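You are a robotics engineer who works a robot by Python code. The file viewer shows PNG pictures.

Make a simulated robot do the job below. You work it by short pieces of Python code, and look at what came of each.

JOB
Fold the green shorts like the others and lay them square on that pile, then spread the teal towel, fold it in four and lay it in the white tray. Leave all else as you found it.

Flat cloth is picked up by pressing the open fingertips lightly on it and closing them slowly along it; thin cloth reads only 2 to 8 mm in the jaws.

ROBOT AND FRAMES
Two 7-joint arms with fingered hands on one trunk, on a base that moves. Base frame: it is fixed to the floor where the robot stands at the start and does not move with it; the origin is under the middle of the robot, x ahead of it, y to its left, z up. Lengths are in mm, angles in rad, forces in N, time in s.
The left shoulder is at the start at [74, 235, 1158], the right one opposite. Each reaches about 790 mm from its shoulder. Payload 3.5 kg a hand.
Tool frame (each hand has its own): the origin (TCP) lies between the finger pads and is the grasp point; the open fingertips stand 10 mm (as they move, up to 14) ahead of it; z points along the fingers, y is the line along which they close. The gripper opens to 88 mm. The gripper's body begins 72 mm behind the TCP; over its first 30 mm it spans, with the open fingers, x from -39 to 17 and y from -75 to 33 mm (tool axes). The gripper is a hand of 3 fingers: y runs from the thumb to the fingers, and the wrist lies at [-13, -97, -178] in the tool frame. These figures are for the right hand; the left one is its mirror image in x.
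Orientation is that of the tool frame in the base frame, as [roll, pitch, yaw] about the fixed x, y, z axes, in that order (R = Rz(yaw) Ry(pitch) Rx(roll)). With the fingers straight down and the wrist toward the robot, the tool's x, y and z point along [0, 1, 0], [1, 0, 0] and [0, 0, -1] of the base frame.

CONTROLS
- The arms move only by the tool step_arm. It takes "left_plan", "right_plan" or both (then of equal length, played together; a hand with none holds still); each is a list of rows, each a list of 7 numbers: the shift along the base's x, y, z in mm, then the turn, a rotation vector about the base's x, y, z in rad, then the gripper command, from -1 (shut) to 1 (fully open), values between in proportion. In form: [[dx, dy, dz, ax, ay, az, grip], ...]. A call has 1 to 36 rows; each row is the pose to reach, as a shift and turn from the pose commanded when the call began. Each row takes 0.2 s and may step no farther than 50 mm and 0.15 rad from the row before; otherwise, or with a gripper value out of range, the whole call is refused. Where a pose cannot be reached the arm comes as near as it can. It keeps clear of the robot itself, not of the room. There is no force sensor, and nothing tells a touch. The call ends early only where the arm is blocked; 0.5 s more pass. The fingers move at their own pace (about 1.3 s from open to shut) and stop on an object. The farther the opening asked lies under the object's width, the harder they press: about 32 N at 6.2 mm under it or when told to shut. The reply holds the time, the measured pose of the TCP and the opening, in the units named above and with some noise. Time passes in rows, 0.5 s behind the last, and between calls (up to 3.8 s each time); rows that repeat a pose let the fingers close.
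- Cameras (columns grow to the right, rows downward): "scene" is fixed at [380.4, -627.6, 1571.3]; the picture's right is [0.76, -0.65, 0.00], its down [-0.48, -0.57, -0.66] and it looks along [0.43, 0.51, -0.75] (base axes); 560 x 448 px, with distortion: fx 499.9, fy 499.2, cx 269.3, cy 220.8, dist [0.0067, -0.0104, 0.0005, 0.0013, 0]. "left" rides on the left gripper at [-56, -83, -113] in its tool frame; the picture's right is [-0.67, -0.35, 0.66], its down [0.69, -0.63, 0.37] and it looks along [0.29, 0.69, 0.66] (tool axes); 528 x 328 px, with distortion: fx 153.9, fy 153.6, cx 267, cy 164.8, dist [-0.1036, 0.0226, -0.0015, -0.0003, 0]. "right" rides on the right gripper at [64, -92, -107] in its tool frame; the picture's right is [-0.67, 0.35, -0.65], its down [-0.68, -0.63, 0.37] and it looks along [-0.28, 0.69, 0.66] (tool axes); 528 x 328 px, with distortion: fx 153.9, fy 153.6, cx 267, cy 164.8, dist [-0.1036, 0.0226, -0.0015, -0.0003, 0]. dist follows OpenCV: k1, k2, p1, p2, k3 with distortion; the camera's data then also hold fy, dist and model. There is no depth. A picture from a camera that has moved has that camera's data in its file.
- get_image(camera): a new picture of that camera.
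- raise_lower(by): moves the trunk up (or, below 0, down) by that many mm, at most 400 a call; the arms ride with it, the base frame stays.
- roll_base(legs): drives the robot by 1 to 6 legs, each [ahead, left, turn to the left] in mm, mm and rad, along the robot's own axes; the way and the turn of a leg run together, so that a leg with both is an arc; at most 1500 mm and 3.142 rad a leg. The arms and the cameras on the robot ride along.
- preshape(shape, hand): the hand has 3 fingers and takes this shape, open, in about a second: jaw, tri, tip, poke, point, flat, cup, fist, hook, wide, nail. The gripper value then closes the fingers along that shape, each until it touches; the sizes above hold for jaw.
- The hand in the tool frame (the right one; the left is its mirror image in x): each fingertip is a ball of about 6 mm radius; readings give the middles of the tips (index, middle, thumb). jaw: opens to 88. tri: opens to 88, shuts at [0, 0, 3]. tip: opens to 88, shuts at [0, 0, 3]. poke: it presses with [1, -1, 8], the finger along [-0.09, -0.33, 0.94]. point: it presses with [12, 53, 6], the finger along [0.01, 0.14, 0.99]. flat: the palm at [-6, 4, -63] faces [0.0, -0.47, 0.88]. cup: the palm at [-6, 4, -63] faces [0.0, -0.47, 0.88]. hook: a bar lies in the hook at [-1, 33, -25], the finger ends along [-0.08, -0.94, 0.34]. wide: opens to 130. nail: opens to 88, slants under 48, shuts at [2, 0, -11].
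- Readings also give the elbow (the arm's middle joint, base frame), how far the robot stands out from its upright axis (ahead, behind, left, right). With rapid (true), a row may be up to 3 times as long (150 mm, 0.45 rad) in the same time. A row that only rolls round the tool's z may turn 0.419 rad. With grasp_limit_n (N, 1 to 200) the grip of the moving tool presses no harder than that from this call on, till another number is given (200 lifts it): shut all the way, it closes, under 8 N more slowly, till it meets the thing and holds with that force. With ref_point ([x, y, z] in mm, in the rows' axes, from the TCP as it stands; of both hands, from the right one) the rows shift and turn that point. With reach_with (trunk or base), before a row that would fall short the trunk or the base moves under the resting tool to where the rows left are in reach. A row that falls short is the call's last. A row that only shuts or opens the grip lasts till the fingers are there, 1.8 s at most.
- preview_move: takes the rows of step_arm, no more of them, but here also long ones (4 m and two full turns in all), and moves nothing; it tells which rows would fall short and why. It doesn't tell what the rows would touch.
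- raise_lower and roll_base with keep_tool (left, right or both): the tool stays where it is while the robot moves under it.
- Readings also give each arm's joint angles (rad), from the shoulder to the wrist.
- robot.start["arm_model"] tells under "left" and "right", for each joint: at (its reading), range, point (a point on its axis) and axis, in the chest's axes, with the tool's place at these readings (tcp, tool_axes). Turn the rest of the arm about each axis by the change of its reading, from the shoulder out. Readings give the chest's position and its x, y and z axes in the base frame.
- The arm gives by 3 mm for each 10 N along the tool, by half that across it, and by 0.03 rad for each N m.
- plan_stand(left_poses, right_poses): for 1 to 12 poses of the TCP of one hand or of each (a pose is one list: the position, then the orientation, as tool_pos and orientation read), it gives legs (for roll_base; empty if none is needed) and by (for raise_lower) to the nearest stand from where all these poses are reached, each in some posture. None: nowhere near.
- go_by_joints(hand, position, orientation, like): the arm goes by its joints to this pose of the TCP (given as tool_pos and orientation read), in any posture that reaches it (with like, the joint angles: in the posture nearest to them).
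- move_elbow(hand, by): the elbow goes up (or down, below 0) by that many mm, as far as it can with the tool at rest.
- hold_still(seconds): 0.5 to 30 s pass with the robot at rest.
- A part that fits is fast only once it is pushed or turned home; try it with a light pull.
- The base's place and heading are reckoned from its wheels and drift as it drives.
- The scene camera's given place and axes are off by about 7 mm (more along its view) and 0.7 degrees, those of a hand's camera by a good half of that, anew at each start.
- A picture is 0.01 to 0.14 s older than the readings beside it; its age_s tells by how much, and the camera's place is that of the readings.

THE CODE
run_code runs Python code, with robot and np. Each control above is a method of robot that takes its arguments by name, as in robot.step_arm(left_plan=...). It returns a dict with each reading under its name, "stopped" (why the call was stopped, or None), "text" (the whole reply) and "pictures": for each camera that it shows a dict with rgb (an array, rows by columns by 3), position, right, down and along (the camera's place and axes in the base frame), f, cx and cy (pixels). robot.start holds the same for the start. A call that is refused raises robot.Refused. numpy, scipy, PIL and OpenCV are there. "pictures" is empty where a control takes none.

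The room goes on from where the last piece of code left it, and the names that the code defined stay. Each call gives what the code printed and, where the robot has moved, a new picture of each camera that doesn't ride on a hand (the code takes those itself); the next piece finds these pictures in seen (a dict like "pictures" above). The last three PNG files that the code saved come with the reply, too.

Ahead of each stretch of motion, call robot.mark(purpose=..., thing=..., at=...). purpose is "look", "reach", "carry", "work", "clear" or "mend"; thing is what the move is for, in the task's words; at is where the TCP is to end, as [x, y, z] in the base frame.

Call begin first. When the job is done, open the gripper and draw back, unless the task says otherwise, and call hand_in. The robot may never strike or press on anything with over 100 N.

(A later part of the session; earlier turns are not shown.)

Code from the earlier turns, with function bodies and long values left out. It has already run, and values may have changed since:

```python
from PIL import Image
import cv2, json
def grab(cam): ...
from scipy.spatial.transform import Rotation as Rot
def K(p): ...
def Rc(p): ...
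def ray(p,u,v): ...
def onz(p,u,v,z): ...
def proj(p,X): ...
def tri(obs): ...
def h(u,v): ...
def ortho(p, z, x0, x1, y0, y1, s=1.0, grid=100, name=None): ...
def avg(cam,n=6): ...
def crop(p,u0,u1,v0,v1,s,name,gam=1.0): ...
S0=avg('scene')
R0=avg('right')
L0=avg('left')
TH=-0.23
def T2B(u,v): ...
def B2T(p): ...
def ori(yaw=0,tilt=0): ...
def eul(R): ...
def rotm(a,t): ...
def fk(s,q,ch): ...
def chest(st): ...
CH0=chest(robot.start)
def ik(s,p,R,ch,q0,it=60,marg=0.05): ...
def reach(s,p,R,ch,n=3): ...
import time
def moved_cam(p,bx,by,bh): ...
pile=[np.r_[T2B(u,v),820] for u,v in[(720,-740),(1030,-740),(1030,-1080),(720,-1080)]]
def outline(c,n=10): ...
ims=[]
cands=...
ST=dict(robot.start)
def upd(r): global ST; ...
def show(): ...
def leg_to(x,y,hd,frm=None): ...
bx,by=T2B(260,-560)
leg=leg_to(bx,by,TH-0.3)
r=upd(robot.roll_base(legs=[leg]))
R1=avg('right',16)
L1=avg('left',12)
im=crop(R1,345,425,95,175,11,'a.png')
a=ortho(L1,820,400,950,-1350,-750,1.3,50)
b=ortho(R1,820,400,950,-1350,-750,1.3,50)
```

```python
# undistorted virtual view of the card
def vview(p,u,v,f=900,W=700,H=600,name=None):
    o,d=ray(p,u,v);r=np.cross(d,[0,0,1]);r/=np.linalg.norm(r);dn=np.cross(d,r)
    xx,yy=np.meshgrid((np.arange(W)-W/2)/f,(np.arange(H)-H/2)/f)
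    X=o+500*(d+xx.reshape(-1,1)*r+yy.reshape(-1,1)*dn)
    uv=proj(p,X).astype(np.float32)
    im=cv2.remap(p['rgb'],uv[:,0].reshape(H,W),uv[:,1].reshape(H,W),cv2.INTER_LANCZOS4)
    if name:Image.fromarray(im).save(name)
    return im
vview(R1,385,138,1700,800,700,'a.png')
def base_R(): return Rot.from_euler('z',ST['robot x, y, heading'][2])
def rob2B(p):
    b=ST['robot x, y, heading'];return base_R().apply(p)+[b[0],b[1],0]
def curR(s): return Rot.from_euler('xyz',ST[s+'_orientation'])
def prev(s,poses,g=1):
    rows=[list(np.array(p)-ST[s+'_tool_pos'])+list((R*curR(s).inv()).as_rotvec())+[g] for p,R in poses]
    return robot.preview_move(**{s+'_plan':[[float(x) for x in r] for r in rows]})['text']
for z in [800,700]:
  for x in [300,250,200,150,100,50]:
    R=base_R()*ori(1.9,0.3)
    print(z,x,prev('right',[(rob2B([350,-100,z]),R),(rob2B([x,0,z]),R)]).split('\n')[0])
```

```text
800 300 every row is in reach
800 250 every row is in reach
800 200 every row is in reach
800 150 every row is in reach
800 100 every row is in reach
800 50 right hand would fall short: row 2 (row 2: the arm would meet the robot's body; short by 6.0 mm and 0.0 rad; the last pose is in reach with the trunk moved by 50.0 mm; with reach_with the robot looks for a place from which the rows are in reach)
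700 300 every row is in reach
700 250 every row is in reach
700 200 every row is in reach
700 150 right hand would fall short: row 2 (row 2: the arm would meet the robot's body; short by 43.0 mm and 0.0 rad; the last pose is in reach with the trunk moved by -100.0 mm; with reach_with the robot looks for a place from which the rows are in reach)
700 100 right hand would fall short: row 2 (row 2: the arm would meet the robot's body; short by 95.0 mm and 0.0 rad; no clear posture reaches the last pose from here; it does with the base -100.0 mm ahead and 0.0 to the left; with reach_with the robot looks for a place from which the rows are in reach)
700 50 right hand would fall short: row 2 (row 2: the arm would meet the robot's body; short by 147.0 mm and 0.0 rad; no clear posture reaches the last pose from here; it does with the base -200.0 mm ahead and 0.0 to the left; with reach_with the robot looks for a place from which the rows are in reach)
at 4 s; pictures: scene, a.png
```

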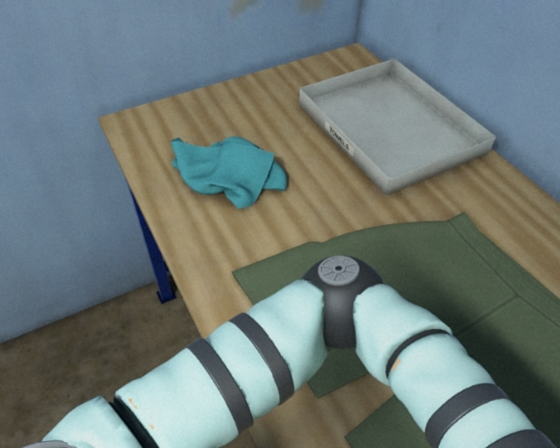

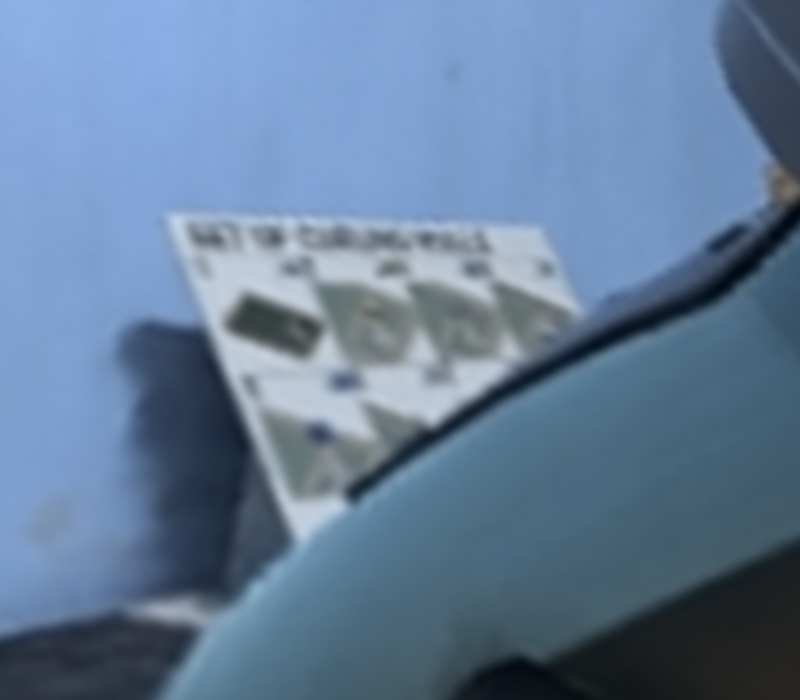

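```python
import re
def brief(t):
    l=t.split('\n')[0]
    m=re.search(r'\((row.*?rad)',l)
    return m.group(1) if m else l
for z in [1100,1000,900,850,800,770,740,700]:
  out=[]
  for yaw,tilt in [(2.3,0.3),(1.6,0.0),(2.6,0.8)]:
    R=base_R()*ori(yaw,tilt)
    t=prev('right',[(rob2B([330,-150,z]),base_R()*ori(1.3,0.1)),(rob2B([280,-20,z]),R),(rob2B([0,0,z]),R)])
    out.append(brief(t).replace('the arm would meet the robot','').replace('short by',''))
  print(z,out)
```

```text
1100 ["row 3: 's body;  156.0 mm and 0.0 rad", 'row 3: joint 4 at its end (1 is at the shoulder);  219.0 mm and 0.0 rad', 'row 2: joint 5 at its end (1 is at the shoulder);  34.0 mm and 0.367 rad']
1000 ['row 3: joint 4 at its end (1 is at the shoulder);  161.0 mm and 0.0 rad', 'row 3: joint 4 at its end (1 is at the shoulder);  256.0 mm and 0.0 rad', 'row 2: joint 5 at its end (1 is at the shoulder);  20.0 mm and 0.227 rad']
900 ['row 3: joint 4 at its end (1 is at the shoulder);  123.0 mm and 0.0 rad', 'row 3: joint 4 at its end (1 is at the shoulder);  238.0 mm and 0.0 rad', 'row 2: joint 5 at its end (1 is at the shoulder);  8.0 mm and 0.087 rad']
850 ["row 3: 's body;  79.0 mm and 0.0 rad", 'row 3: joint 4 at its end (1 is at the shoulder);  205.0 mm and 0.0 rad', 'row 2: joint 5 at its end (1 is at the shoulder);  4.0 mm and 0.035 rad']
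800 ["row 3: 's body;  63.0 mm and 0.0 rad", "row 3: 's body;  139.0 mm and 0.0 rad", "row 3: 's body;  70.0 mm and 0.0 rad"]
770 ["row 3: 's body;  50.0 mm and 0.0 rad", "row 3: 's body;  105.0 mm and 0.0 rad", "row 3: 's body;  127.0 mm and 0.0 rad"]
740 ["row 3: 's body;  130.0 mm and 0.0 rad", "row 3: 's body;  155.0 mm and 0.0 rad", "row 3: 's body;  140.0 mm and 0.0 rad"]
700 ["row 3: 's body;  206.0 mm and 0.0 rad", "row 3: 's body;  177.0 mm and 0.0 rad", "row 3: 's body;  187.0 mm and 0.0 rad"]
at 4 s; pictures: scene
```

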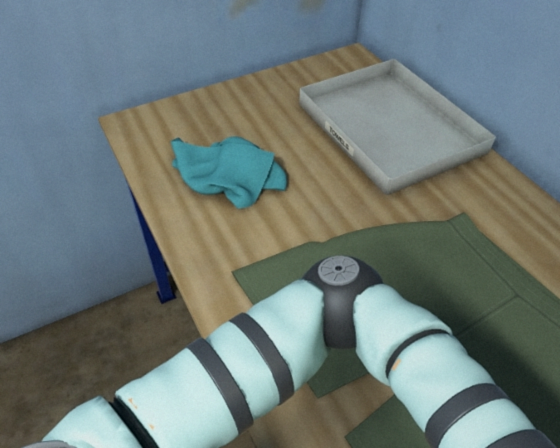

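```python
def TB(u,v,z): return np.r_[T2B(u,v),z]
def orthoT(p,z,u0,u1,v0,v1,s=1.0,grid=100,name=None,marks=(),gam=1.0):
    q=moved_cam(p,0,0,-TH)
    im=ortho(q,z,u0,u1,v0,v1,s,grid)
    if gam!=1: im=(255*(im/255.)**gam).astype(np.uint8)
    for m in marks: cv2.circle(im,(int((v1-m[1])*s),int((u1-m[0])*s)),3,(255,0,0),-1)
    if name:Image.fromarray(im).save(name)
    return im
orthoT(S0,801,580,1280,-720,80,1.4,50,'a.png')
orthoT(L1,801,580,1280,-1120,80,1.0,50,'b.png')
```

```text
at 4 s; pictures: a.png, b.png
```

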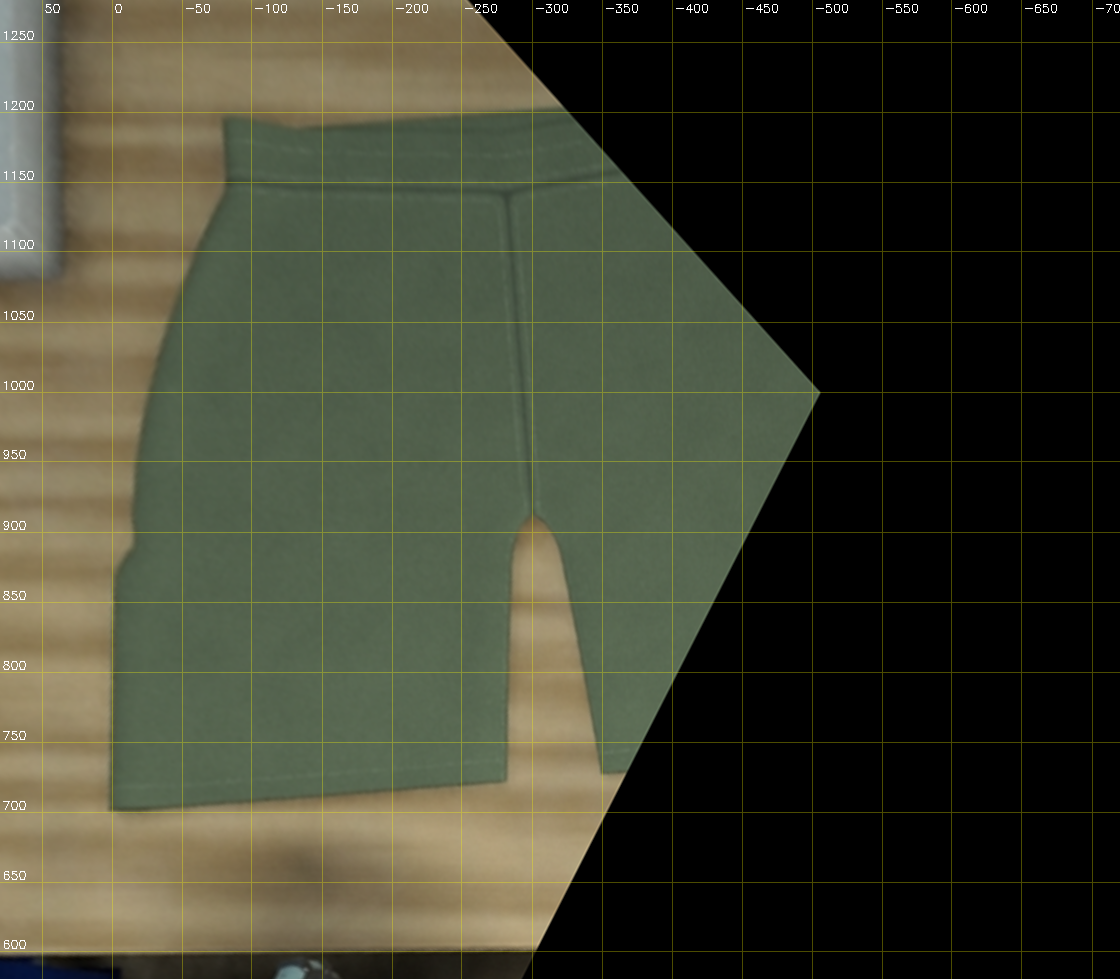

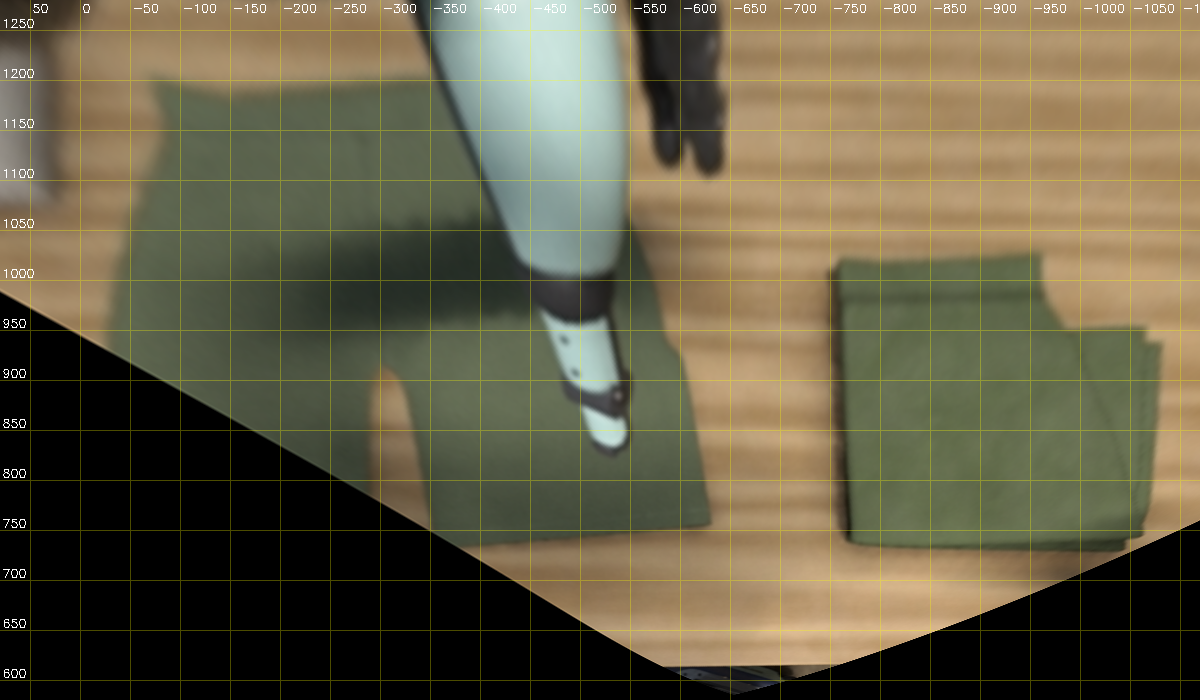

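```python
a=crop(S0,420,560,195,315,7,'a.png',0.7)
crop(S0,220,440,225,448,4,'b.png',0.7)
from scipy.optimize import minimize
C0=np.array([908.,-299.]);AX=np.array([np.cos(.078),np.sin(.078)]);NL=np.array([-AX[1],AX[0]])
def mirror(p): p=np.array(p,float);return p-2*((p-C0)@NL)*NL
G1=np.array([1150,-105.]);G2=np.array([742,-28.]);print(mirror(G1),mirror(G2),mirror([702,1]),mirror([1195,-80]))
def chT(u,v,a,dz):
    Rz=Rot.from_euler('z',a).as_matrix();return Rz@(CH0[0]+[0,0,dz])+[u,v,0],Rz@CH0[1]
def oriT(yaw,tilt=0): return ori(yaw,tilt).as_matrix()
t0=time.time()
for dz in[0,-100]:
 for a in[0.5,0.8,1.1]:
  for yw in [1.0,1.65]:
    pk=[];pl=[]
    for v in range(-1100,-100,75):
        ch=chT(420,v,a,dz)
        if reach('right',np.r_[G1,810],oriT(yw),ch,2)[1]<1 and reach('left',np.r_[G2,810],oriT(yw),ch,2)[1]<1:pk.append(v)
        if reach('right',np.r_[mirror(G1),820],oriT(yw,.4),ch,2)[1]<1 and reach('left',np.r_[mirror(G2),820],oriT(yw,.4),ch,2)[1]<1:pl.append(v)
    print(dz,a,yw,pk,pl)
print(time.time()-t0)
```

```text
[1177.20270941 -453.0451273 ] [ 786.12053206 -592.50024752] [ 751.11193876 -627.3628119 ] [1225.5404598  -470.74998221]
0 0.5 1.0 [] []
0 0.5 1.65 [] []
0 0.8 1.0 [-350, -275, -200] [-725]
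0 0.8 1.65 [-275] []
0 1.1 1.0 [-500, -425, -350, -275, -200] [-875, -800]
0 1.1 1.65 [-350, -275] []
-100 0.5 1.0 [-200, -125] []
-100 0.5 1.65 [] []
-100 0.8 1.0 [-425, -350, -275, -200, -125] []
-100 0.8 1.65 [-275, -200] []
-100 1.1 1.0 [-500, -425, -350, -275, -200, -125] [-875, -800]
-100 1.1 1.65 [-425, -350, -275] []
8.463510274887085
at 4 s; pictures: a.png, b.png
```

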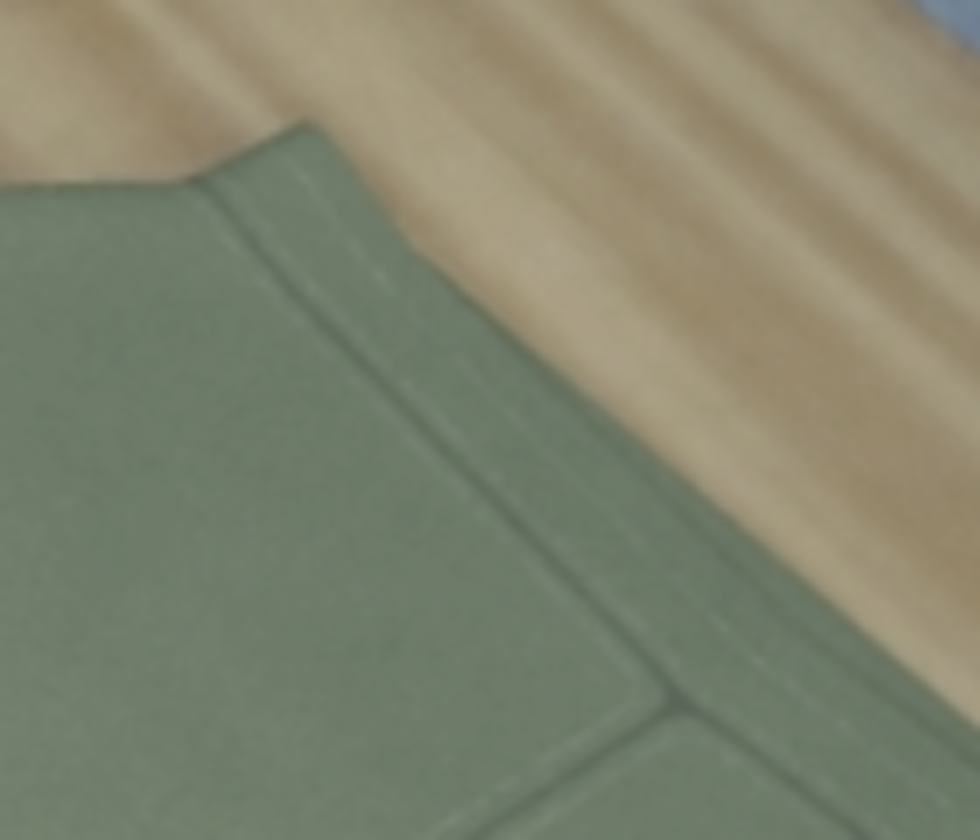

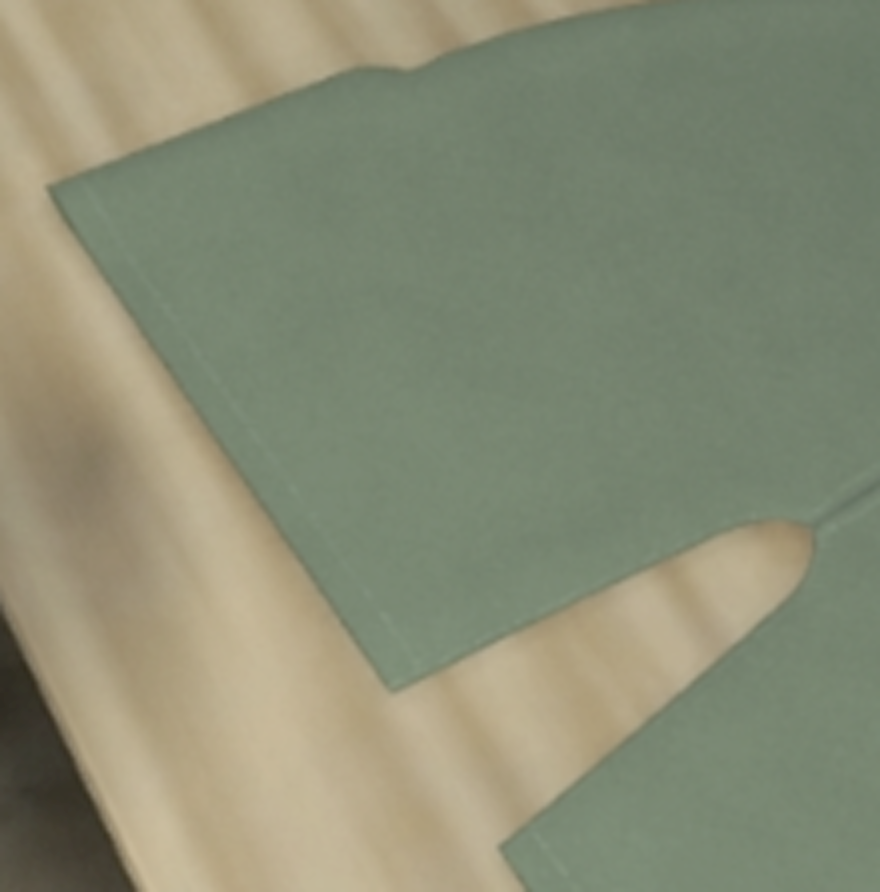

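```python
def SW(s,w,z): return np.r_[C0+AX*s+NL*w,z]
sW,WW,sH,WH=262,148,-147,262
def score(s,p,R,ch):
    q,e,ps=reach(s,p,R,ch,2)
    if e>1:return -1,q
    # margin: how far can the target move outwards / inwards
    sh=ps[1];d=np.r_[(p-sh)[:2],0];d/=np.linalg.norm(d);m=0
    for k in(20,40,60):
        if ik(s,p+d*k,R,ch,q,25)[1]<1 and ik(s,p-d*k,R,ch,q,25)[1]<1:m=k
        else:break
    return m,q
t0=time.time()
for dz in[-60]:
 for a in[0.6,0.8,1.0,1.2]:
  print('a',a)
  vs=list(range(-950,-200,75));print('   v      ',vs)
  for yw in[1.25,1.65]:
    print('  pickR',yw,[score('right',SW(sW,WW,812),oriT(yw),chT(425,v,a,dz))[0] for v in vs])
    print('  pickL',yw,[score('left',SW(sH,WH,812),oriT(yw),chT(425,v,a,dz))[0] for v in vs])
    print('  plcR ',yw,[score('right',SW(sW,-WW,825),oriT(yw,.4),chT(440,v,a,dz))[0] for v in vs])
    print('  plcL ',yw,[score('left',SW(sH,-WH,825),oriT(yw,.4),chT(440,v,a,dz))[0] for v in vs])
print(time.time()-t0)
```

```text
a 0.6
   v       [-950, -875, -800, -725, -650, -575, -500, -425, -350, -275]
  pickR 1.25 [-1, -1, -1, -1, -1, -1, -1, -1, -1, 20]
  pickL 1.25 [-1, -1, 20, 60, 60, 60, 60, 0, -1, 40]
  plcR  1.25 [-1, -1, -1, -1, 0, 40, 60, 60, 60, 40]
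  plcL  1.25 [-1, -1, -1, -1, -1, -1, -1, -1, -1, -1]
  pickR 1.65 [-1, -1, -1, -1, -1, -1, -1, -1, -1, -1]
  pickL 1.65 [-1, -1, 0, 60, 60, 60, 20, -1, 0, 60]
  plcR  1.65 [-1, -1, -1, -1, -1, -1, -1, 0, -1, -1]
  plcL  1.65 [-1, -1, -1, -1, -1, -1, -1, -1, -1, -1]
a 0.8
   v       [-950, -875, -800, -725, -650, -575, -500, -425, -350, -275]
  pickR 1.25 [-1, -1, -1, -1, -1, -1, -1, -1, 20, 60]
  pickL 1.25 [-1, -1, -1, 40, 60, 60, 60, 40, 60, 60]
  plcR  1.25 [-1, -1, -1, 20, 40, 60, 60, 60, 60, 40]
  plcL  1.25 [40, 60, 60, -1, -1, -1, -1, -1, -1, -1]
  pickR 1.65 [-1, -1, -1, -1, -1, -1, -1, -1, -1, 20]
  pickL 1.65 [-1, -1, -1, 20, 60, 60, 60, 60, 60, 60]
  plcR  1.65 [-1, -1, -1, -1, -1, 0, 20, 20, 0, -1]
  plcL  1.65 [-1, -1, -1, -1, -1, -1, -1, -1, -1, -1]
a 1.0
   v       [-950, -875, -800, -725, -650, -575, -500, -425, -350, -275]
  pickR 1.25 [-1, -1, -1, -1, -1, -1, -1, 20, 60, 60]
  pickL 1.25 [-1, -1, -1, -1, 40, 60, 60, 60, 60, 60]
  plcR  1.25 [-1, -1, 20, 60, 60, 60, 60, 60, 60, 40]
  plcL  1.25 [60, 20, -1, -1, -1, -1, -1, -1, -1, -1]
  pickR 1.65 [-1, -1, -1, -1, -1, -1, -1, 0, 20, 40]
  pickL 1.65 [-1, -1, -1, -1, 0, 40, 60, 60, 60, 60]
  plcR  1.65 [-1, -1, -1, 0, 20, 40, 40, 40, 20, -1]
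  plcL  1.65 [40, -1, -1, -1, -1, -1, -1, -1, -1, -1]
a 1.2
   v       [-950, -875, -800, -725, -650, -575, -500, -425, -350, -275]
  pickR 1.25 [-1, -1, -1, -1, -1, -1, 20, 60, 60, 60]
  pickL 1.25 [-1, -1, -1, -1, -1, 20, 60, 60, 60, 40]
  plcR  1.25 [-1, 20, 40, 60, 60, 60, 60, 60, 60, 40]
  plcL  1.25 [60, 40, -1, -1, -1, -1, -1, -1, -1, -1]
  pickR 1.65 [-1, -1, -1, -1, -1, -1, -1, 20, 40, 60]
  pickL 1.65 [-1, -1, -1, -1, -1, 0, 20, 40, 40, -1]
  plcR  1.65 [-1, -1, 0, 20, 40, 40, 40, 40, 0, -1]
  plcL  1.65 [0, -1, -1, -1, -1, -1, -1, -1, -1, -1]
6.280723571777344
at 4 s; pictures: none, as the robot has not moved
```

```python
t0=time.time()
vs=list(range(-900,-350,50));print('v',vs)
for dz in[0,-60]:
 for a in[0.8,0.95,1.1,1.25]:
  print('dz',dz,'a',a)
  print('  pickR',[score('right',SW(sW,WW,812),oriT(1.2),chT(425,v,a,dz))[0] for v in vs])
  print('  pickL',[score('left',SW(sH,WH,812),oriT(1.9),chT(425,v,a,dz))[0] for v in vs])
  print('  plcR ',[score('right',SW(sW,-WW,825),oriT(1.5,.5),chT(440,v,a,dz))[0] for v in vs])
  for yw,tl in[(1.1,.4),(.8,.4),(1.1,0)]:
    print('  plcL ',[score('left',SW(sH,-WH,825),oriT(yw,tl),chT(440,v,a,dz))[0] for v in vs],yw,tl)
print(time.time()-t0)
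```

```text
v [-900, -850, -800, -750, -700, -650, -600, -550, -500, -450, -400]
dz 0 a 0.8
  pickR [-1, -1, -1, -1, -1, -1, -1, -1, -1, -1, 0]
  pickL [-1, -1, -1, -1, 0, 20, 40, 60, 40, 20, 20]
  plcR  [-1, -1, -1, -1, -1, 0, 0, 20, 20, 20, 20]
  plcL  [60, 60, 60, 60, 0, -1, -1, -1, -1, -1, -1] 1.1 0.4
  plcL  [60, 60, 60, 60, 60, 20, -1, -1, -1, -1, -1] 0.8 0.4
  plcL  [60, 60, 40, 0, 20, -1, -1, -1, -1, -1, -1] 1.1 0
dz 0 a 0.95
  pickR [-1, -1, -1, -1, -1, -1, -1, -1, -1, 0, 20]
  pickL [-1, -1, -1, -1, -1, -1, 0, 40, 40, 60, 60]
  plcR  [-1, -1, -1, -1, 0, 20, 20, 40, 40, 40, 20]
  plcL  [60, 60, 60, 40, -1, -1, -1, -1, -1, -1, -1] 1.1 0.4
  plcL  [60, 60, 60, 60, 40, -1, -1, -1, -1, -1, -1] 0.8 0.4
  plcL  [60, 60, 60, 40, 20, -1, -1, -1, -1, -1, -1] 1.1 0
dz 0 a 1.1
  pickR [-1, -1, -1, -1, -1, -1, -1, -1, 0, 20, 40]
  pickL [-1, -1, -1, -1, -1, -1, -1, 0, 20, 20, 40]
  plcR  [-1, -1, -1, 0, 20, 40, 40, 40, 40, 40, 20]
  plcL  [60, 60, 40, -1, -1, -1, -1, -1, -1, -1, -1] 1.1 0.4
  plcL  [60, 60, 60, 40, 0, -1, -1, -1, -1, -1, -1] 0.8 0.4
  plcL  [60, 60, 60, 20, -1, -1, -1, -1, -1, -1, -1] 1.1 0
dz 0 a 1.25
  pickR [-1, -1, -1, -1, -1, -1, -1, -1, 20, 40, 60]
  pickL [-1, -1, -1, -1, -1, -1, -1, -1, -1, -1, -1]
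  plcR  [-1, -1, 0, 20, 40, 40, 60, 60, 40, 40, 20]
  plcL  [40, 20, -1, -1, -1, -1, -1, -1, -1, -1, -1] 1.1 0.4
  plcL  [60, 60, 40, 0, -1, -1, -1, -1, -1, -1, -1] 0.8 0.4
  plcL  [40, 20, 0, -1, -1, -1, -1, -1, -1, -1, -1] 1.1 0
dz -60 a 0.8
  pickR [-1, -1, -1, -1, -1, -1, -1, -1, -1, -1, 0]
  pickL [-1, -1, -1, -1, 0, 40, 60, 60, 60, 60, 60]
  plcR  [-1, -1, -1, -1, 0, 20, 20, 40, 40, 40, 40]
  plcL  [40, -1, 60, -1, -1, -1, -1, -1, -1, -1, -1] 1.1 0.4
  plcL  [60, 60, 40, 0, -1, -1, -1, -1, -1, -1, -1] 0.8 0.4
  plcL  [60, 60, 60, 60, 60, 40, -1, -1, -1, -1, -1] 1.1 0
dz -60 a 0.95
  pickR [-1, -1, -1, -1, -1, -1, -1, -1, -1, 0, 40]
  pickL [-1, -1, -1, -1, -1, 0, 20, 40, 60, 60, 60]
  plcR  [-1, -1, -1, 0, 20, 40, 40, 60, 60, 60, 40]
  plcL  [60, 20, -1, -1, -1, -1, -1, -1, -1, -1, -1] 1.1 0.4
  plcL  [60, 60, 60, 60, 20, -1, -1, -1, -1, -1, -1] 0.8 0.4
  plcL  [60, 60, 60, 60, 40, 0, -1, -1, -1, -1, -1] 1.1 0
dz -60 a 1.1
  pickR [-1, -1, -1, -1, -1, -1, -1, -1, 0, 40, 60]
  pickL [-1, -1, -1, -1, -1, -1, -1, 0, 20, 40, 40]
  plcR  [-1, -1, 0, 20, 40, 60, 60, 60, 60, 60, 40]
  plcL  [60, 60, 40, -1, -1, -1, -1, -1, -1, -1, -1] 1.1 0.4
  plcL  [60, 60, 60, 60, 0, -1, -1, -1, -1, -1, -1] 0.8 0.4
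  plcL  [60, 60, 60, 40, 0, -1, -1, -1, -1, -1, -1] 1.1 0
dz -60 a 1.25
  pickR [-1, -1, -1, -1, -1, -1, -1, 0, 40, 60, 60]
  pickL [-1, -1, -1, -1, -1, -1, -1, -1, 0, 0, 0]
  plcR  [-1, 0, 20, 40, 60, 60, 60, 60, 60, 60, 40]
  plcL  [60, 40, 0, -1, -1, -1, -1, -1, -1, -1, -1] 1.1 0.4
  plcL  [60, 60, 60, 20, -1, -1, -1, -1, -1, -1, -1] 0.8 0.4
  plcL  [60, 60, 20, 0, -1, -1, -1, -1, -1, -1, -1] 1.1 0
10.019007205963135
at 4 s; pictures: none, as the robot has not moved
```

```python
def O(yaw,tilt=0,roll=0):
    # yaw: heading of tool y; tilt>0: fingers point toward +y(tool heading); roll>0: fingers point to the heading's right
    return Rot.from_euler('z',yaw)*Rot.from_euler('y',-tilt)*Rot.from_euler('x',-roll)*Rot.from_euler('xyz',[np.pi,0,np.pi/2])
print(O(0,0,.13).as_matrix().round(2))
def emu(stand,p,R,dz=0):
    u,v,a=stand;Rz=Rot.from_euler('z',-a)
    pr=Rz.apply(np.array(p,float)-[u,v,dz]);return rob2B(pr),base_R()*Rz*R
def rows_for(s,poses,g=1):
    return [[float(x) for x in list(np.array(p)-ST[s+'_tool_pos'])+list((R*curR(s).inv()).as_rotvec())+[g]] for p,R in poses]
def prev2(Lp,Rp):
    kw={}
    if Lp:kw['left_plan']=rows_for('left',Lp)
    if Rp:kw['right_plan']=rows_for('right',Rp)
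    t=robot.preview_move(**kw)['text'];return '\n'.join(l for l in t.split('\n') if 'fingertips at' not in l)
for (u,v,a) in[(430,-460,1.05),(435,-470,1.0),(435,-480,1.1)]:
  for yl,tl in[(0.9,.35),(1.1,.3),(0.9,.5)]:
    A=(u,v,a);B=(u+19.5,v-250,a)
    Lp=[emu(A,SW(sH,WH,860),O(1.75,0,-.13)),emu(A,SW(sH,WH,810),O(1.75,0,-.13)),emu(A,SW(sH,215,920),O(1.5,0,-.13)),emu(A,SW(sH,125,990),O(1.3,0.1,-.13)),emu(B,SW(sH,-215,920),O(yl+.1,tl-.1,-.13)),emu(B,SW(sH,-WH,825),O(yl,tl,-.13)),emu(B,SW(sH,-WH-40,880),O(yl,tl,-.13))]
    Rp=[emu(A,SW(sW,WW,860),O(1.3,0,.13)),emu(A,SW(sW,WW,810),O(1.3,0,.13)),emu(A,SW(sW,138,850),O(1.3,0.1,.13)),emu(A,SW(sW,125,880),O(1.35,0.2,.13)),emu(B,SW(sW,-138,850),O(1.45,.4,.13)),emu(B,SW(sW,-WW,825),O(1.5,.5,.13)),emu(B,SW(sW,-WW-40,880),O(1.5,.5,.13))]
    print(A,yl,tl,prev2(Lp,Rp)[:420])
```

```text
[[ 0.    1.    0.  ]
 [ 0.99 -0.   -0.13]
 [-0.13  0.   -0.99]]
(430, -460, 1.05) 0.9 0.35 left hand would fall short: row 5, 6, 7 (row 5: the arm would meet the robot's body; short by 26.0 mm and 0.07 rad; no clear posture reaches the last pose from here; it does with the base -71.0 mm ahead and -71.0 to the left; it does with the tool turned by [-0.052, 0.506, -0.087] rad about the base axes; with reach_with the robot looks for a place from which the rows are in reach)
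(430, -460, 1.05) 1.1 0.3 left hand would fall short: row 5, 6, 7 (row 5: the arm would meet the robot's body; short by 66.0 mm and 0.087 rad; no clear posture reaches the last pose from here; it does with the base -141.0 mm ahead and -141.0 to the left; it does with the tool turned by [-0.157, 0.489, -0.07] rad about the base axes; with reach_with the robot looks for a place from which the rows are in reach)
(430, -460, 1.05) 0.9 0.5 left hand would fall short: row 5, 6, 7 (row 5: the arm would meet the robot's body; short by 74.0 mm and 0.279 rad; no clear posture reaches the last pose from here; it does with the base -71.0 mm ahead and -71.0 to the left; with reach_with the robot looks for a place from which the rows are in reach)
(435, -470, 1.0) 0.9 0.35 left hand would fall short: row 5, 6, 7 (row 5: the arm would meet the robot's body; short by 18.0 mm and 0.052 rad; no clear posture reaches the last pose from here; it does with the base -71.0 mm ahead and -71.0 to the left; it does with the tool turned by [-0.087, 0.506, -0.087] rad about the base axes; with reach_with the robot looks for a place from which the rows are in reach)
(435, -470, 1.0) 1.1 0.3 left hand would fall short: row 5, 6, 7 (row 5: the arm would meet the robot's body; short by 57.0 mm and 0.07 rad; no clear posture reaches the last pose from here; it does with the base 0.0 mm ahead and -100.0 to the left and the trunk moved by 150.0; it does with the tool turned by [-0.192, 0.489, -0.07] rad about the base axes; with reach_with the robot looks for a place from which the rows are in reach)
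(435, -470, 1.0) 0.9 0.5 left hand would fall short: row 5, 6, 7 (row 5: the arm would meet the robot's body; short by 64.0 mm and 0.244 rad; no clear posture reaches the last pose from here; it does with the base -71.0 mm ahead and -71.0 to the left; it does with the tool turned by [-0.07, 0.506, -0.14] rad about the base axes; with reach_with the robot looks for a place from which the rows are in reach)
(435, -480, 1.1) 0.9 0.35 left hand would fall short: row 6, 7 (row 6: the arm would meet the robot's body; short by 94.0 mm and 0.122 rad; no clear posture reaches the last pose from here; it does with the base -71.0 mm ahead and -71.0 to the left; it does with the tool turned by [-0.035, 0.524, -0.087] rad about the base axes; with reach_with the robot looks for a place from which the rows are in reach)
(435, -480, 1.1) 1.1 0.3 left hand would fall short: row 5, 6, 7 (row 5: the arm would meet the robot's body; short by 44.0 mm and 0.052 rad; no clear posture reaches the last pose from here; it does with the base -141.0 mm ahead and -141.0 to the left; it does with the tool turned by [-0.14, 0.506, -0.07] rad about the base axes; with reach_with the robot looks for a place from which the rows are in reach)
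(435, -480, 1.1) 0.9 0.5 left hand would fall short: row 5, 6, 7 (row 5: the arm would meet the robot's body; short by 37.0 mm and 0.14 rad; no clear posture reaches the last pose from here; it does with the base -71.0 mm ahead and -71.0 to the left; it does with the tool turned by [-0.017, 0.506, -0.14] rad about the base axes; with reach_with the robot looks for a place from which the rows are in reach)
at 4 s; pictures: scene
```

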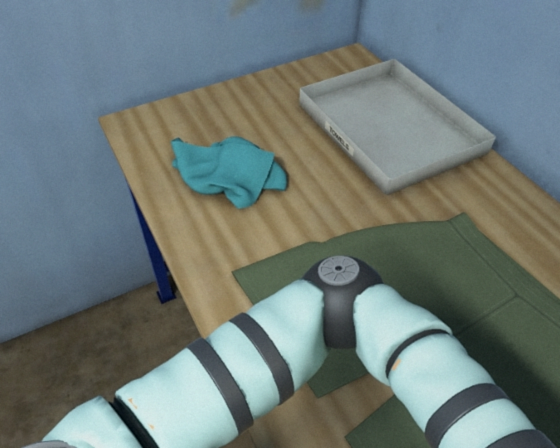

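```python
for a in[0.9,1.0,1.1]:
  print('a',a)
  for v in[-420,-460,-500,-540]:
    A=(432,v,a)
    print('  pick',v,brief(prev2(None,[emu(A,SW(sW,WW,860),O(1.3,0,.13)),emu(A,SW(sW,WW+15,805),O(1.3,0,.13))])),'|',brief(prev2([emu(A,SW(sH,WH,860),O(1.75,0,-.13)),emu(A,SW(sH,WH+15,805),O(1.75,0,-.13))],None)))
  for v in[-780,-820,-860,-900]:
    B=(455,v,a)
    print('  plc',v,brief(prev2(None,[emu(B,SW(sW,-110,890),O(1.35,.2,.13)),emu(B,SW(sW,-WW,825),O(1.5,.5,.13))])),'|',brief(prev2([emu(B,SW(sH,-150,990),O(1.4,.1,-.13)),emu(B,SW(sH,-225,910),O(1.25,.3,-.13)),emu(B,SW(sH,-WH,825),O(1.2,.45,-.13)),emu(B,SW(sH,-WH-40,850),O(1.2,.45,-.13))],None)))
```

```text
a 0.9
  pick -420 every row is in reach | every row is in reach
  pick -460 row 2: the arm is stretched; short by 13.0 mm and 0.0 rad | every row is in reach
  pick -500 row 1: the arm is stretched; short by 8.0 mm and 0.017 rad | every row is in reach
  pick -540 row 1: the arm is stretched; short by 34.0 mm and 0.035 rad | every row is in reach
  plc -780 every row is in reach | row 2: the arm would meet the robot's body; short by 54.0 mm and 0.122 rad
  plc -820 row 1: the arm is stretched; short by 22.0 mm and 0.035 rad | row 2: the arm would meet the robot's body; short by 21.0 mm and 0.052 rad
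  plc -860 row 1: the arm is stretched; short by 51.0 mm and 0.07 rad | row 3: the arm would meet the robot's body; short by 83.0 mm and 0.157 rad
  plc -900 row 1: the arm is stretched; short by 81.0 mm and 0.087 rad | row 3: the arm would meet the robot's body; short by 54.0 mm and 0.105 rad
a 1.0
  pick -420 every row is in reach | every row is in reach
  pick -460 every row is in reach | every row is in reach
  pick -500 row 2: the arm is stretched; short by 22.0 mm and 0.0 rad | every row is in reach
  pick -540 row 1: the arm is stretched; short by 13.0 mm and 0.017 rad | every row is in reach
  plc -780 every row is in reach | row 2: the arm would meet the robot's body; short by 46.0 mm and 0.105 rad
  plc -820 every row is in reach | row 2: the arm would meet the robot's body; short by 5.0 mm and 0.017 rad
  plc -860 row 1: the arm is stretched; short by 29.0 mm and 0.035 rad | row 3: the arm would meet the robot's body; short by 57.0 mm and 0.105 rad
  plc -900 row 1: the arm is stretched; short by 57.0 mm and 0.07 rad | every row is in reach
a 1.1
  pick -420 every row is in reach | every row is in reach
  pick -460 every row is in reach | every row is in reach
  pick -500 every row is in reach | every row is in reach
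  pick -540 row 2: the arm is stretched; short by 37.0 mm and 0.0 rad | every row is in reach
  plc -780 every row is in reach | row 2: the arm would meet the robot's body; short by 47.0 mm and 0.105 rad
  plc -820 every row is in reach | row 3: the arm would meet the robot's body; short by 68.0 mm and 0.122 rad
  plc -860 row 1: the arm is stretched; short by 7.0 mm and 0.0 rad | row 4: the arm would meet the robot's body; short by 13.0 mm and 0.0 rad
  plc -900 row 1: the arm is stretched; short by 36.0 mm and 0.035 rad | every row is in reach
at 4 s; pictures: scene
```

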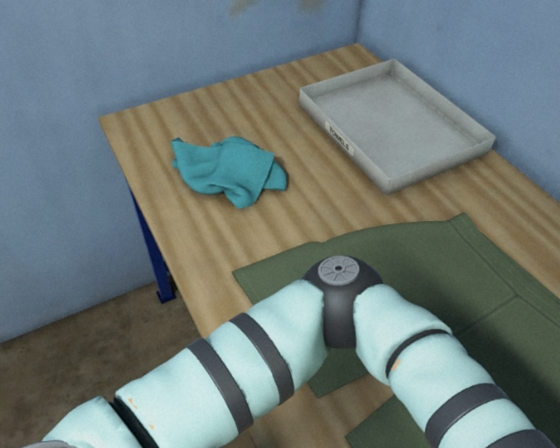

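```python
t0=time.time()
def short(t):
    b=brief(t);return 'ok' if 'every' in b else b.replace("the arm would meet the robot's ",'').replace('short by ','').replace(' (1 is at the shoulder)','').replace('the arm is ','')
for a,vA in[(1.0,-460),(1.1,-495)]:
  A=(432,vA,a)
  for yp in[1.9,2.1,2.3]:
    print(a,'pick',yp,short(prev2([emu(A,SW(sH,WH,860),O(yp,0,-.13)),emu(A,SW(sH,WH+15,805),O(yp,0,-.13))],None)))
  for sh in[250,290,330]:
    B=(432+.078*sh,vA-sh,a)
    for yl,tl,rl in[(.85,.35,-.13),(.85,.2,-.13),(.65,.35,0),(1.0,.3,-.4)]:
      print(a,'plc',sh,yl,tl,rl,short(prev2([emu(B,SW(sH,-sh/2,990),O(1.3,.1,-.13)),emu(B,SW(sH,-225,910),O(yl+.15,tl*.7,rl)),emu(B,SW(sH,-WH,825),O(yl,tl,rl)),emu(B,SW(sH-15,-WH-25,850),O(yl,tl,rl))],None)))
print(time.time()-t0)
```

```text
1.0 pick 1.9 ok
1.0 pick 2.1 ok
1.0 pick 2.3 ok
1.0 plc 250 0.85 0.35 -0.13 row 2: body; 52.0 mm and 0.122 rad
1.0 plc 250 0.85 0.2 -0.13 row 3: body; 43.0 mm and 0.07 rad
1.0 plc 250 0.65 0.35 0 row 4: body; 16.0 mm and 0.0 rad
1.0 plc 250 1.0 0.3 -0.4 row 2: body; 96.0 mm and 0.227 rad
1.0 plc 290 0.85 0.35 -0.13 ok
1.0 plc 290 0.85 0.2 -0.13 ok
1.0 plc 290 0.65 0.35 0 ok
1.0 plc 290 1.0 0.3 -0.4 row 2: body; 53.0 mm and 0.14 rad
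1.0 plc 330 0.85 0.35 -0.13 ok
1.0 plc 330 0.85 0.2 -0.13 ok
1.0 plc 330 0.65 0.35 0 ok
1.0 plc 330 1.0 0.3 -0.4 row 2: body; 19.0 mm and 0.052 rad
1.1 pick 1.9 ok
1.1 pick 2.1 row 2: body; 57.0 mm and 0.0 rad
1.1 pick 2.3 row 1: stretched; 15.0 mm and 0.07 rad
1.1 plc 250 0.85 0.35 -0.13 row 3: body; 58.0 mm and 0.105 rad
1.1 plc 250 0.85 0.2 -0.13 row 3: body; 46.0 mm and 0.087 rad
1.1 plc 250 0.65 0.35 0 ok
1.1 plc 250 1.0 0.3 -0.4 row 2: body; 85.0 mm and 0.209 rad
1.1 plc 290 0.85 0.35 -0.13 ok
1.1 plc 290 0.85 0.2 -0.13 ok
1.1 plc 290 0.65 0.35 0 ok
1.1 plc 290 1.0 0.3 -0.4 row 2: body; 46.0 mm and 0.122 rad
1.1 plc 330 0.85 0.35 -0.13 ok
1.1 plc 330 0.85 0.2 -0.13 ok
1.1 plc 330 0.65 0.35 0 ok
1.1 plc 330 1.0 0.3 -0.4 row 3: body; 70.0 mm and 0.122 rad
13.806833028793335
at 4 s; pictures: scene
```

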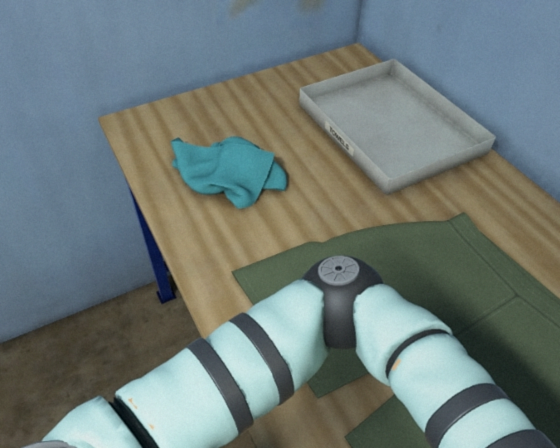

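```python
def T3B(p): return np.r_[T2B(p[0],p[1]),p[2]]
def B3T(p): return np.r_[B2T(p),p[2]]
RT=Rot.from_euler('z',TH)
def standT():
    b=ST['robot x, y, heading'];return np.r_[B2T(b),b[2]-TH].round(3)
def drive(u,v,a,**kw):
    r=upd(robot.roll_base(legs=[leg_to(*T2B(u,v),a+TH)],**kw));print('stand',standT(),'t',ST['clock']);return r
def poseT(s): return B3T(ST[s+'_tool_pos']),RT.inv()*curR(s)
robot.mark(purpose='reach',thing='green shorts',at=[float(x) for x in T3B([955,-255,940]).round()])
r=drive(428,-450,1.0);print(r['text'])
L2,R2=avg('left',4),avg('right',4)
a=crop(L2,0,528,0,328,2,'a.png');b=crop(R2,0,528,0,328,2,'b.png')
```

```text
stand [ 432.864 -449.452    0.962] t 8.1
clock: 8.1
left_tool_pos: [637.1, -119.0, 1046.6]
left_orientation: [-3.138, -0.002, 2.3]
left_grip_width: 87.7
left_shape: jaw
left_fingertips: [[-5.6, 48.5, 1.9], [9.5, 50.1, 3.1], [-0.1, -50.6, 1.0]]
left_joint angles: [1.466, 0.883, -0.925, 1.981, 1.696, -2.059, 1.977]
left_elbow: [319.0, -27.0, 1154.0]
right_tool_pos: [876.3, -483.3, 939.9]
right_orientation: [-3.14, 0.002, 2.302]
right_grip_width: 87.7
right_shape: jaw
right_fingertips: [[4.8, 49.6, 1.3], [-9.3, 50.1, 3.1], [-0.2, -50.1, 1.2]]
right_joint angles: [0.337, 0.902, 0.091, 2.225, 1.44, -1.997, 1.183]
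right_elbow: [738.0, -792.0, 968.0]
trunk travel left (down, up): [-225.0, 230.0]
robot x, y, heading: [319.0, -536.3, 0.732]
stands out: [580.0, 260.0, 440.0, 550.0]
chest position: [330.0, -525.8, 1148.0]
chest axes: [[0.7377, 0.6597, -0.1431], [-0.6665, 0.7455, 0.0006], [0.1071, 0.0949, 0.9897]]
at 8 s; pictures: scene, a.png, b.png
```

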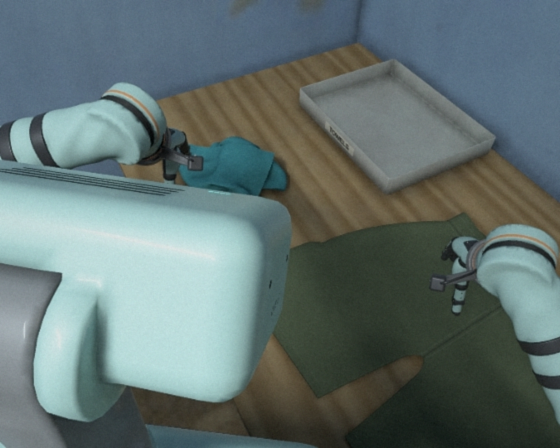

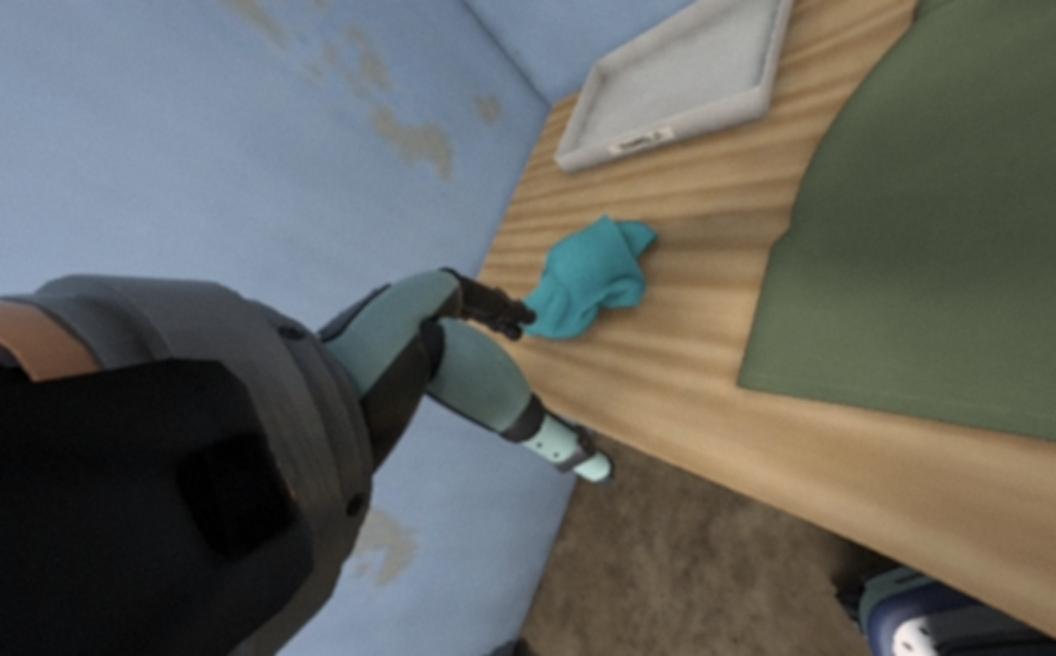

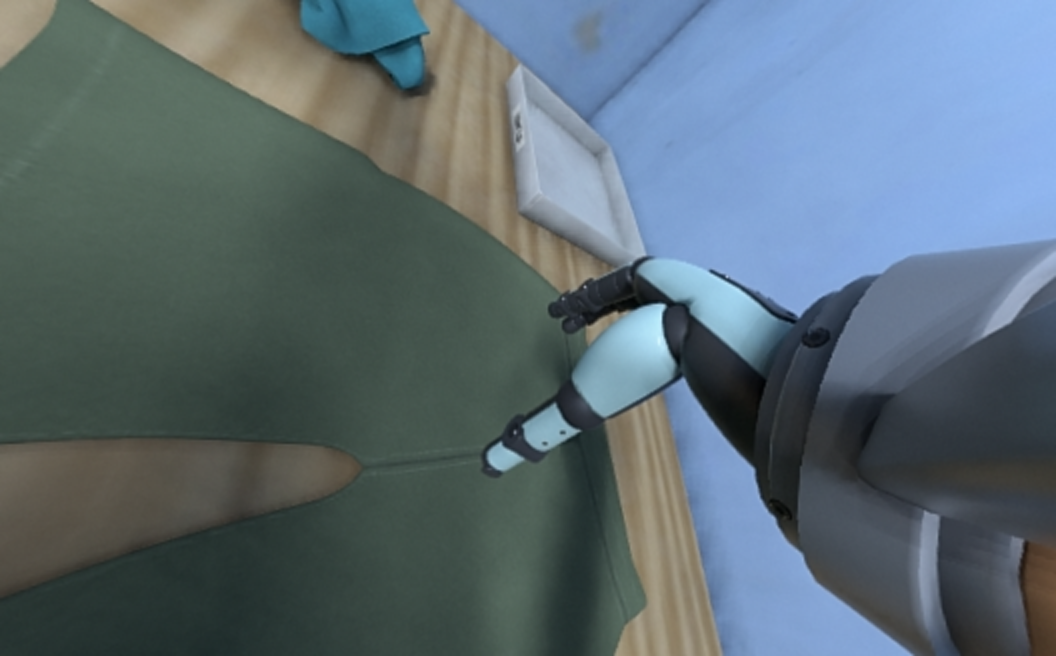

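```python
def tips(s,st=None):
    st=st or ST
    return Rot.from_euler('xyz',st[s+'_orientation']).apply(st[s+'_fingertips'])+st[s+'_tool_pos']
ims=[]
for s,p in[('left',L2),('right',R2)]:
    print(s,curR(s).inv().apply(p['position']-np.array(ST[s+'_tool_pos'])).round(1),curR(s).inv().apply(p['along']).round(3))
def tipview(p,s,st,sc=5):
    u0,v0=220,125
    im=cv2.resize(p['rgb'][v0:v0+130,u0:u0+100],None,fx=sc,fy=sc,interpolation=cv2.INTER_CUBIC)
    for u,v in proj(p,tips(s,st)):cv2.circle(im,(int((u-u0+.5)*sc),int((v-v0+.5)*sc)),3,(255,0,0),-1)
    return im
Ra,Rb,La=grab('right'),grab('right'),grab('left');print(Ra['age_s'],Rb['age_s'])
Image.fromarray(np.hstack([tipview(R0,'right',robot.start),tipview(Ra,'right',ST),tipview(Rb,'right',ST)])).save('a.png')
Image.fromarray(np.hstack([tipview(L0,'left',robot.start),tipview(La,'left',ST)])).save('b.png')
a=orthoT(L2,801,580,1280,-720,80,.9,50);b=orthoT(R2,801,580,1280,-720,80,.9,50)
Image.fromarray(np.hstack([a,b])).save('c.png')
```

```text
left [ -55.4  -83.5 -114.6] [0.285 0.695 0.661]
right [  61.5  -92.7 -107.1] [-0.287  0.691  0.663]
0.027 0.027
at 8 s; pictures: a.png, b.png, c.png
```

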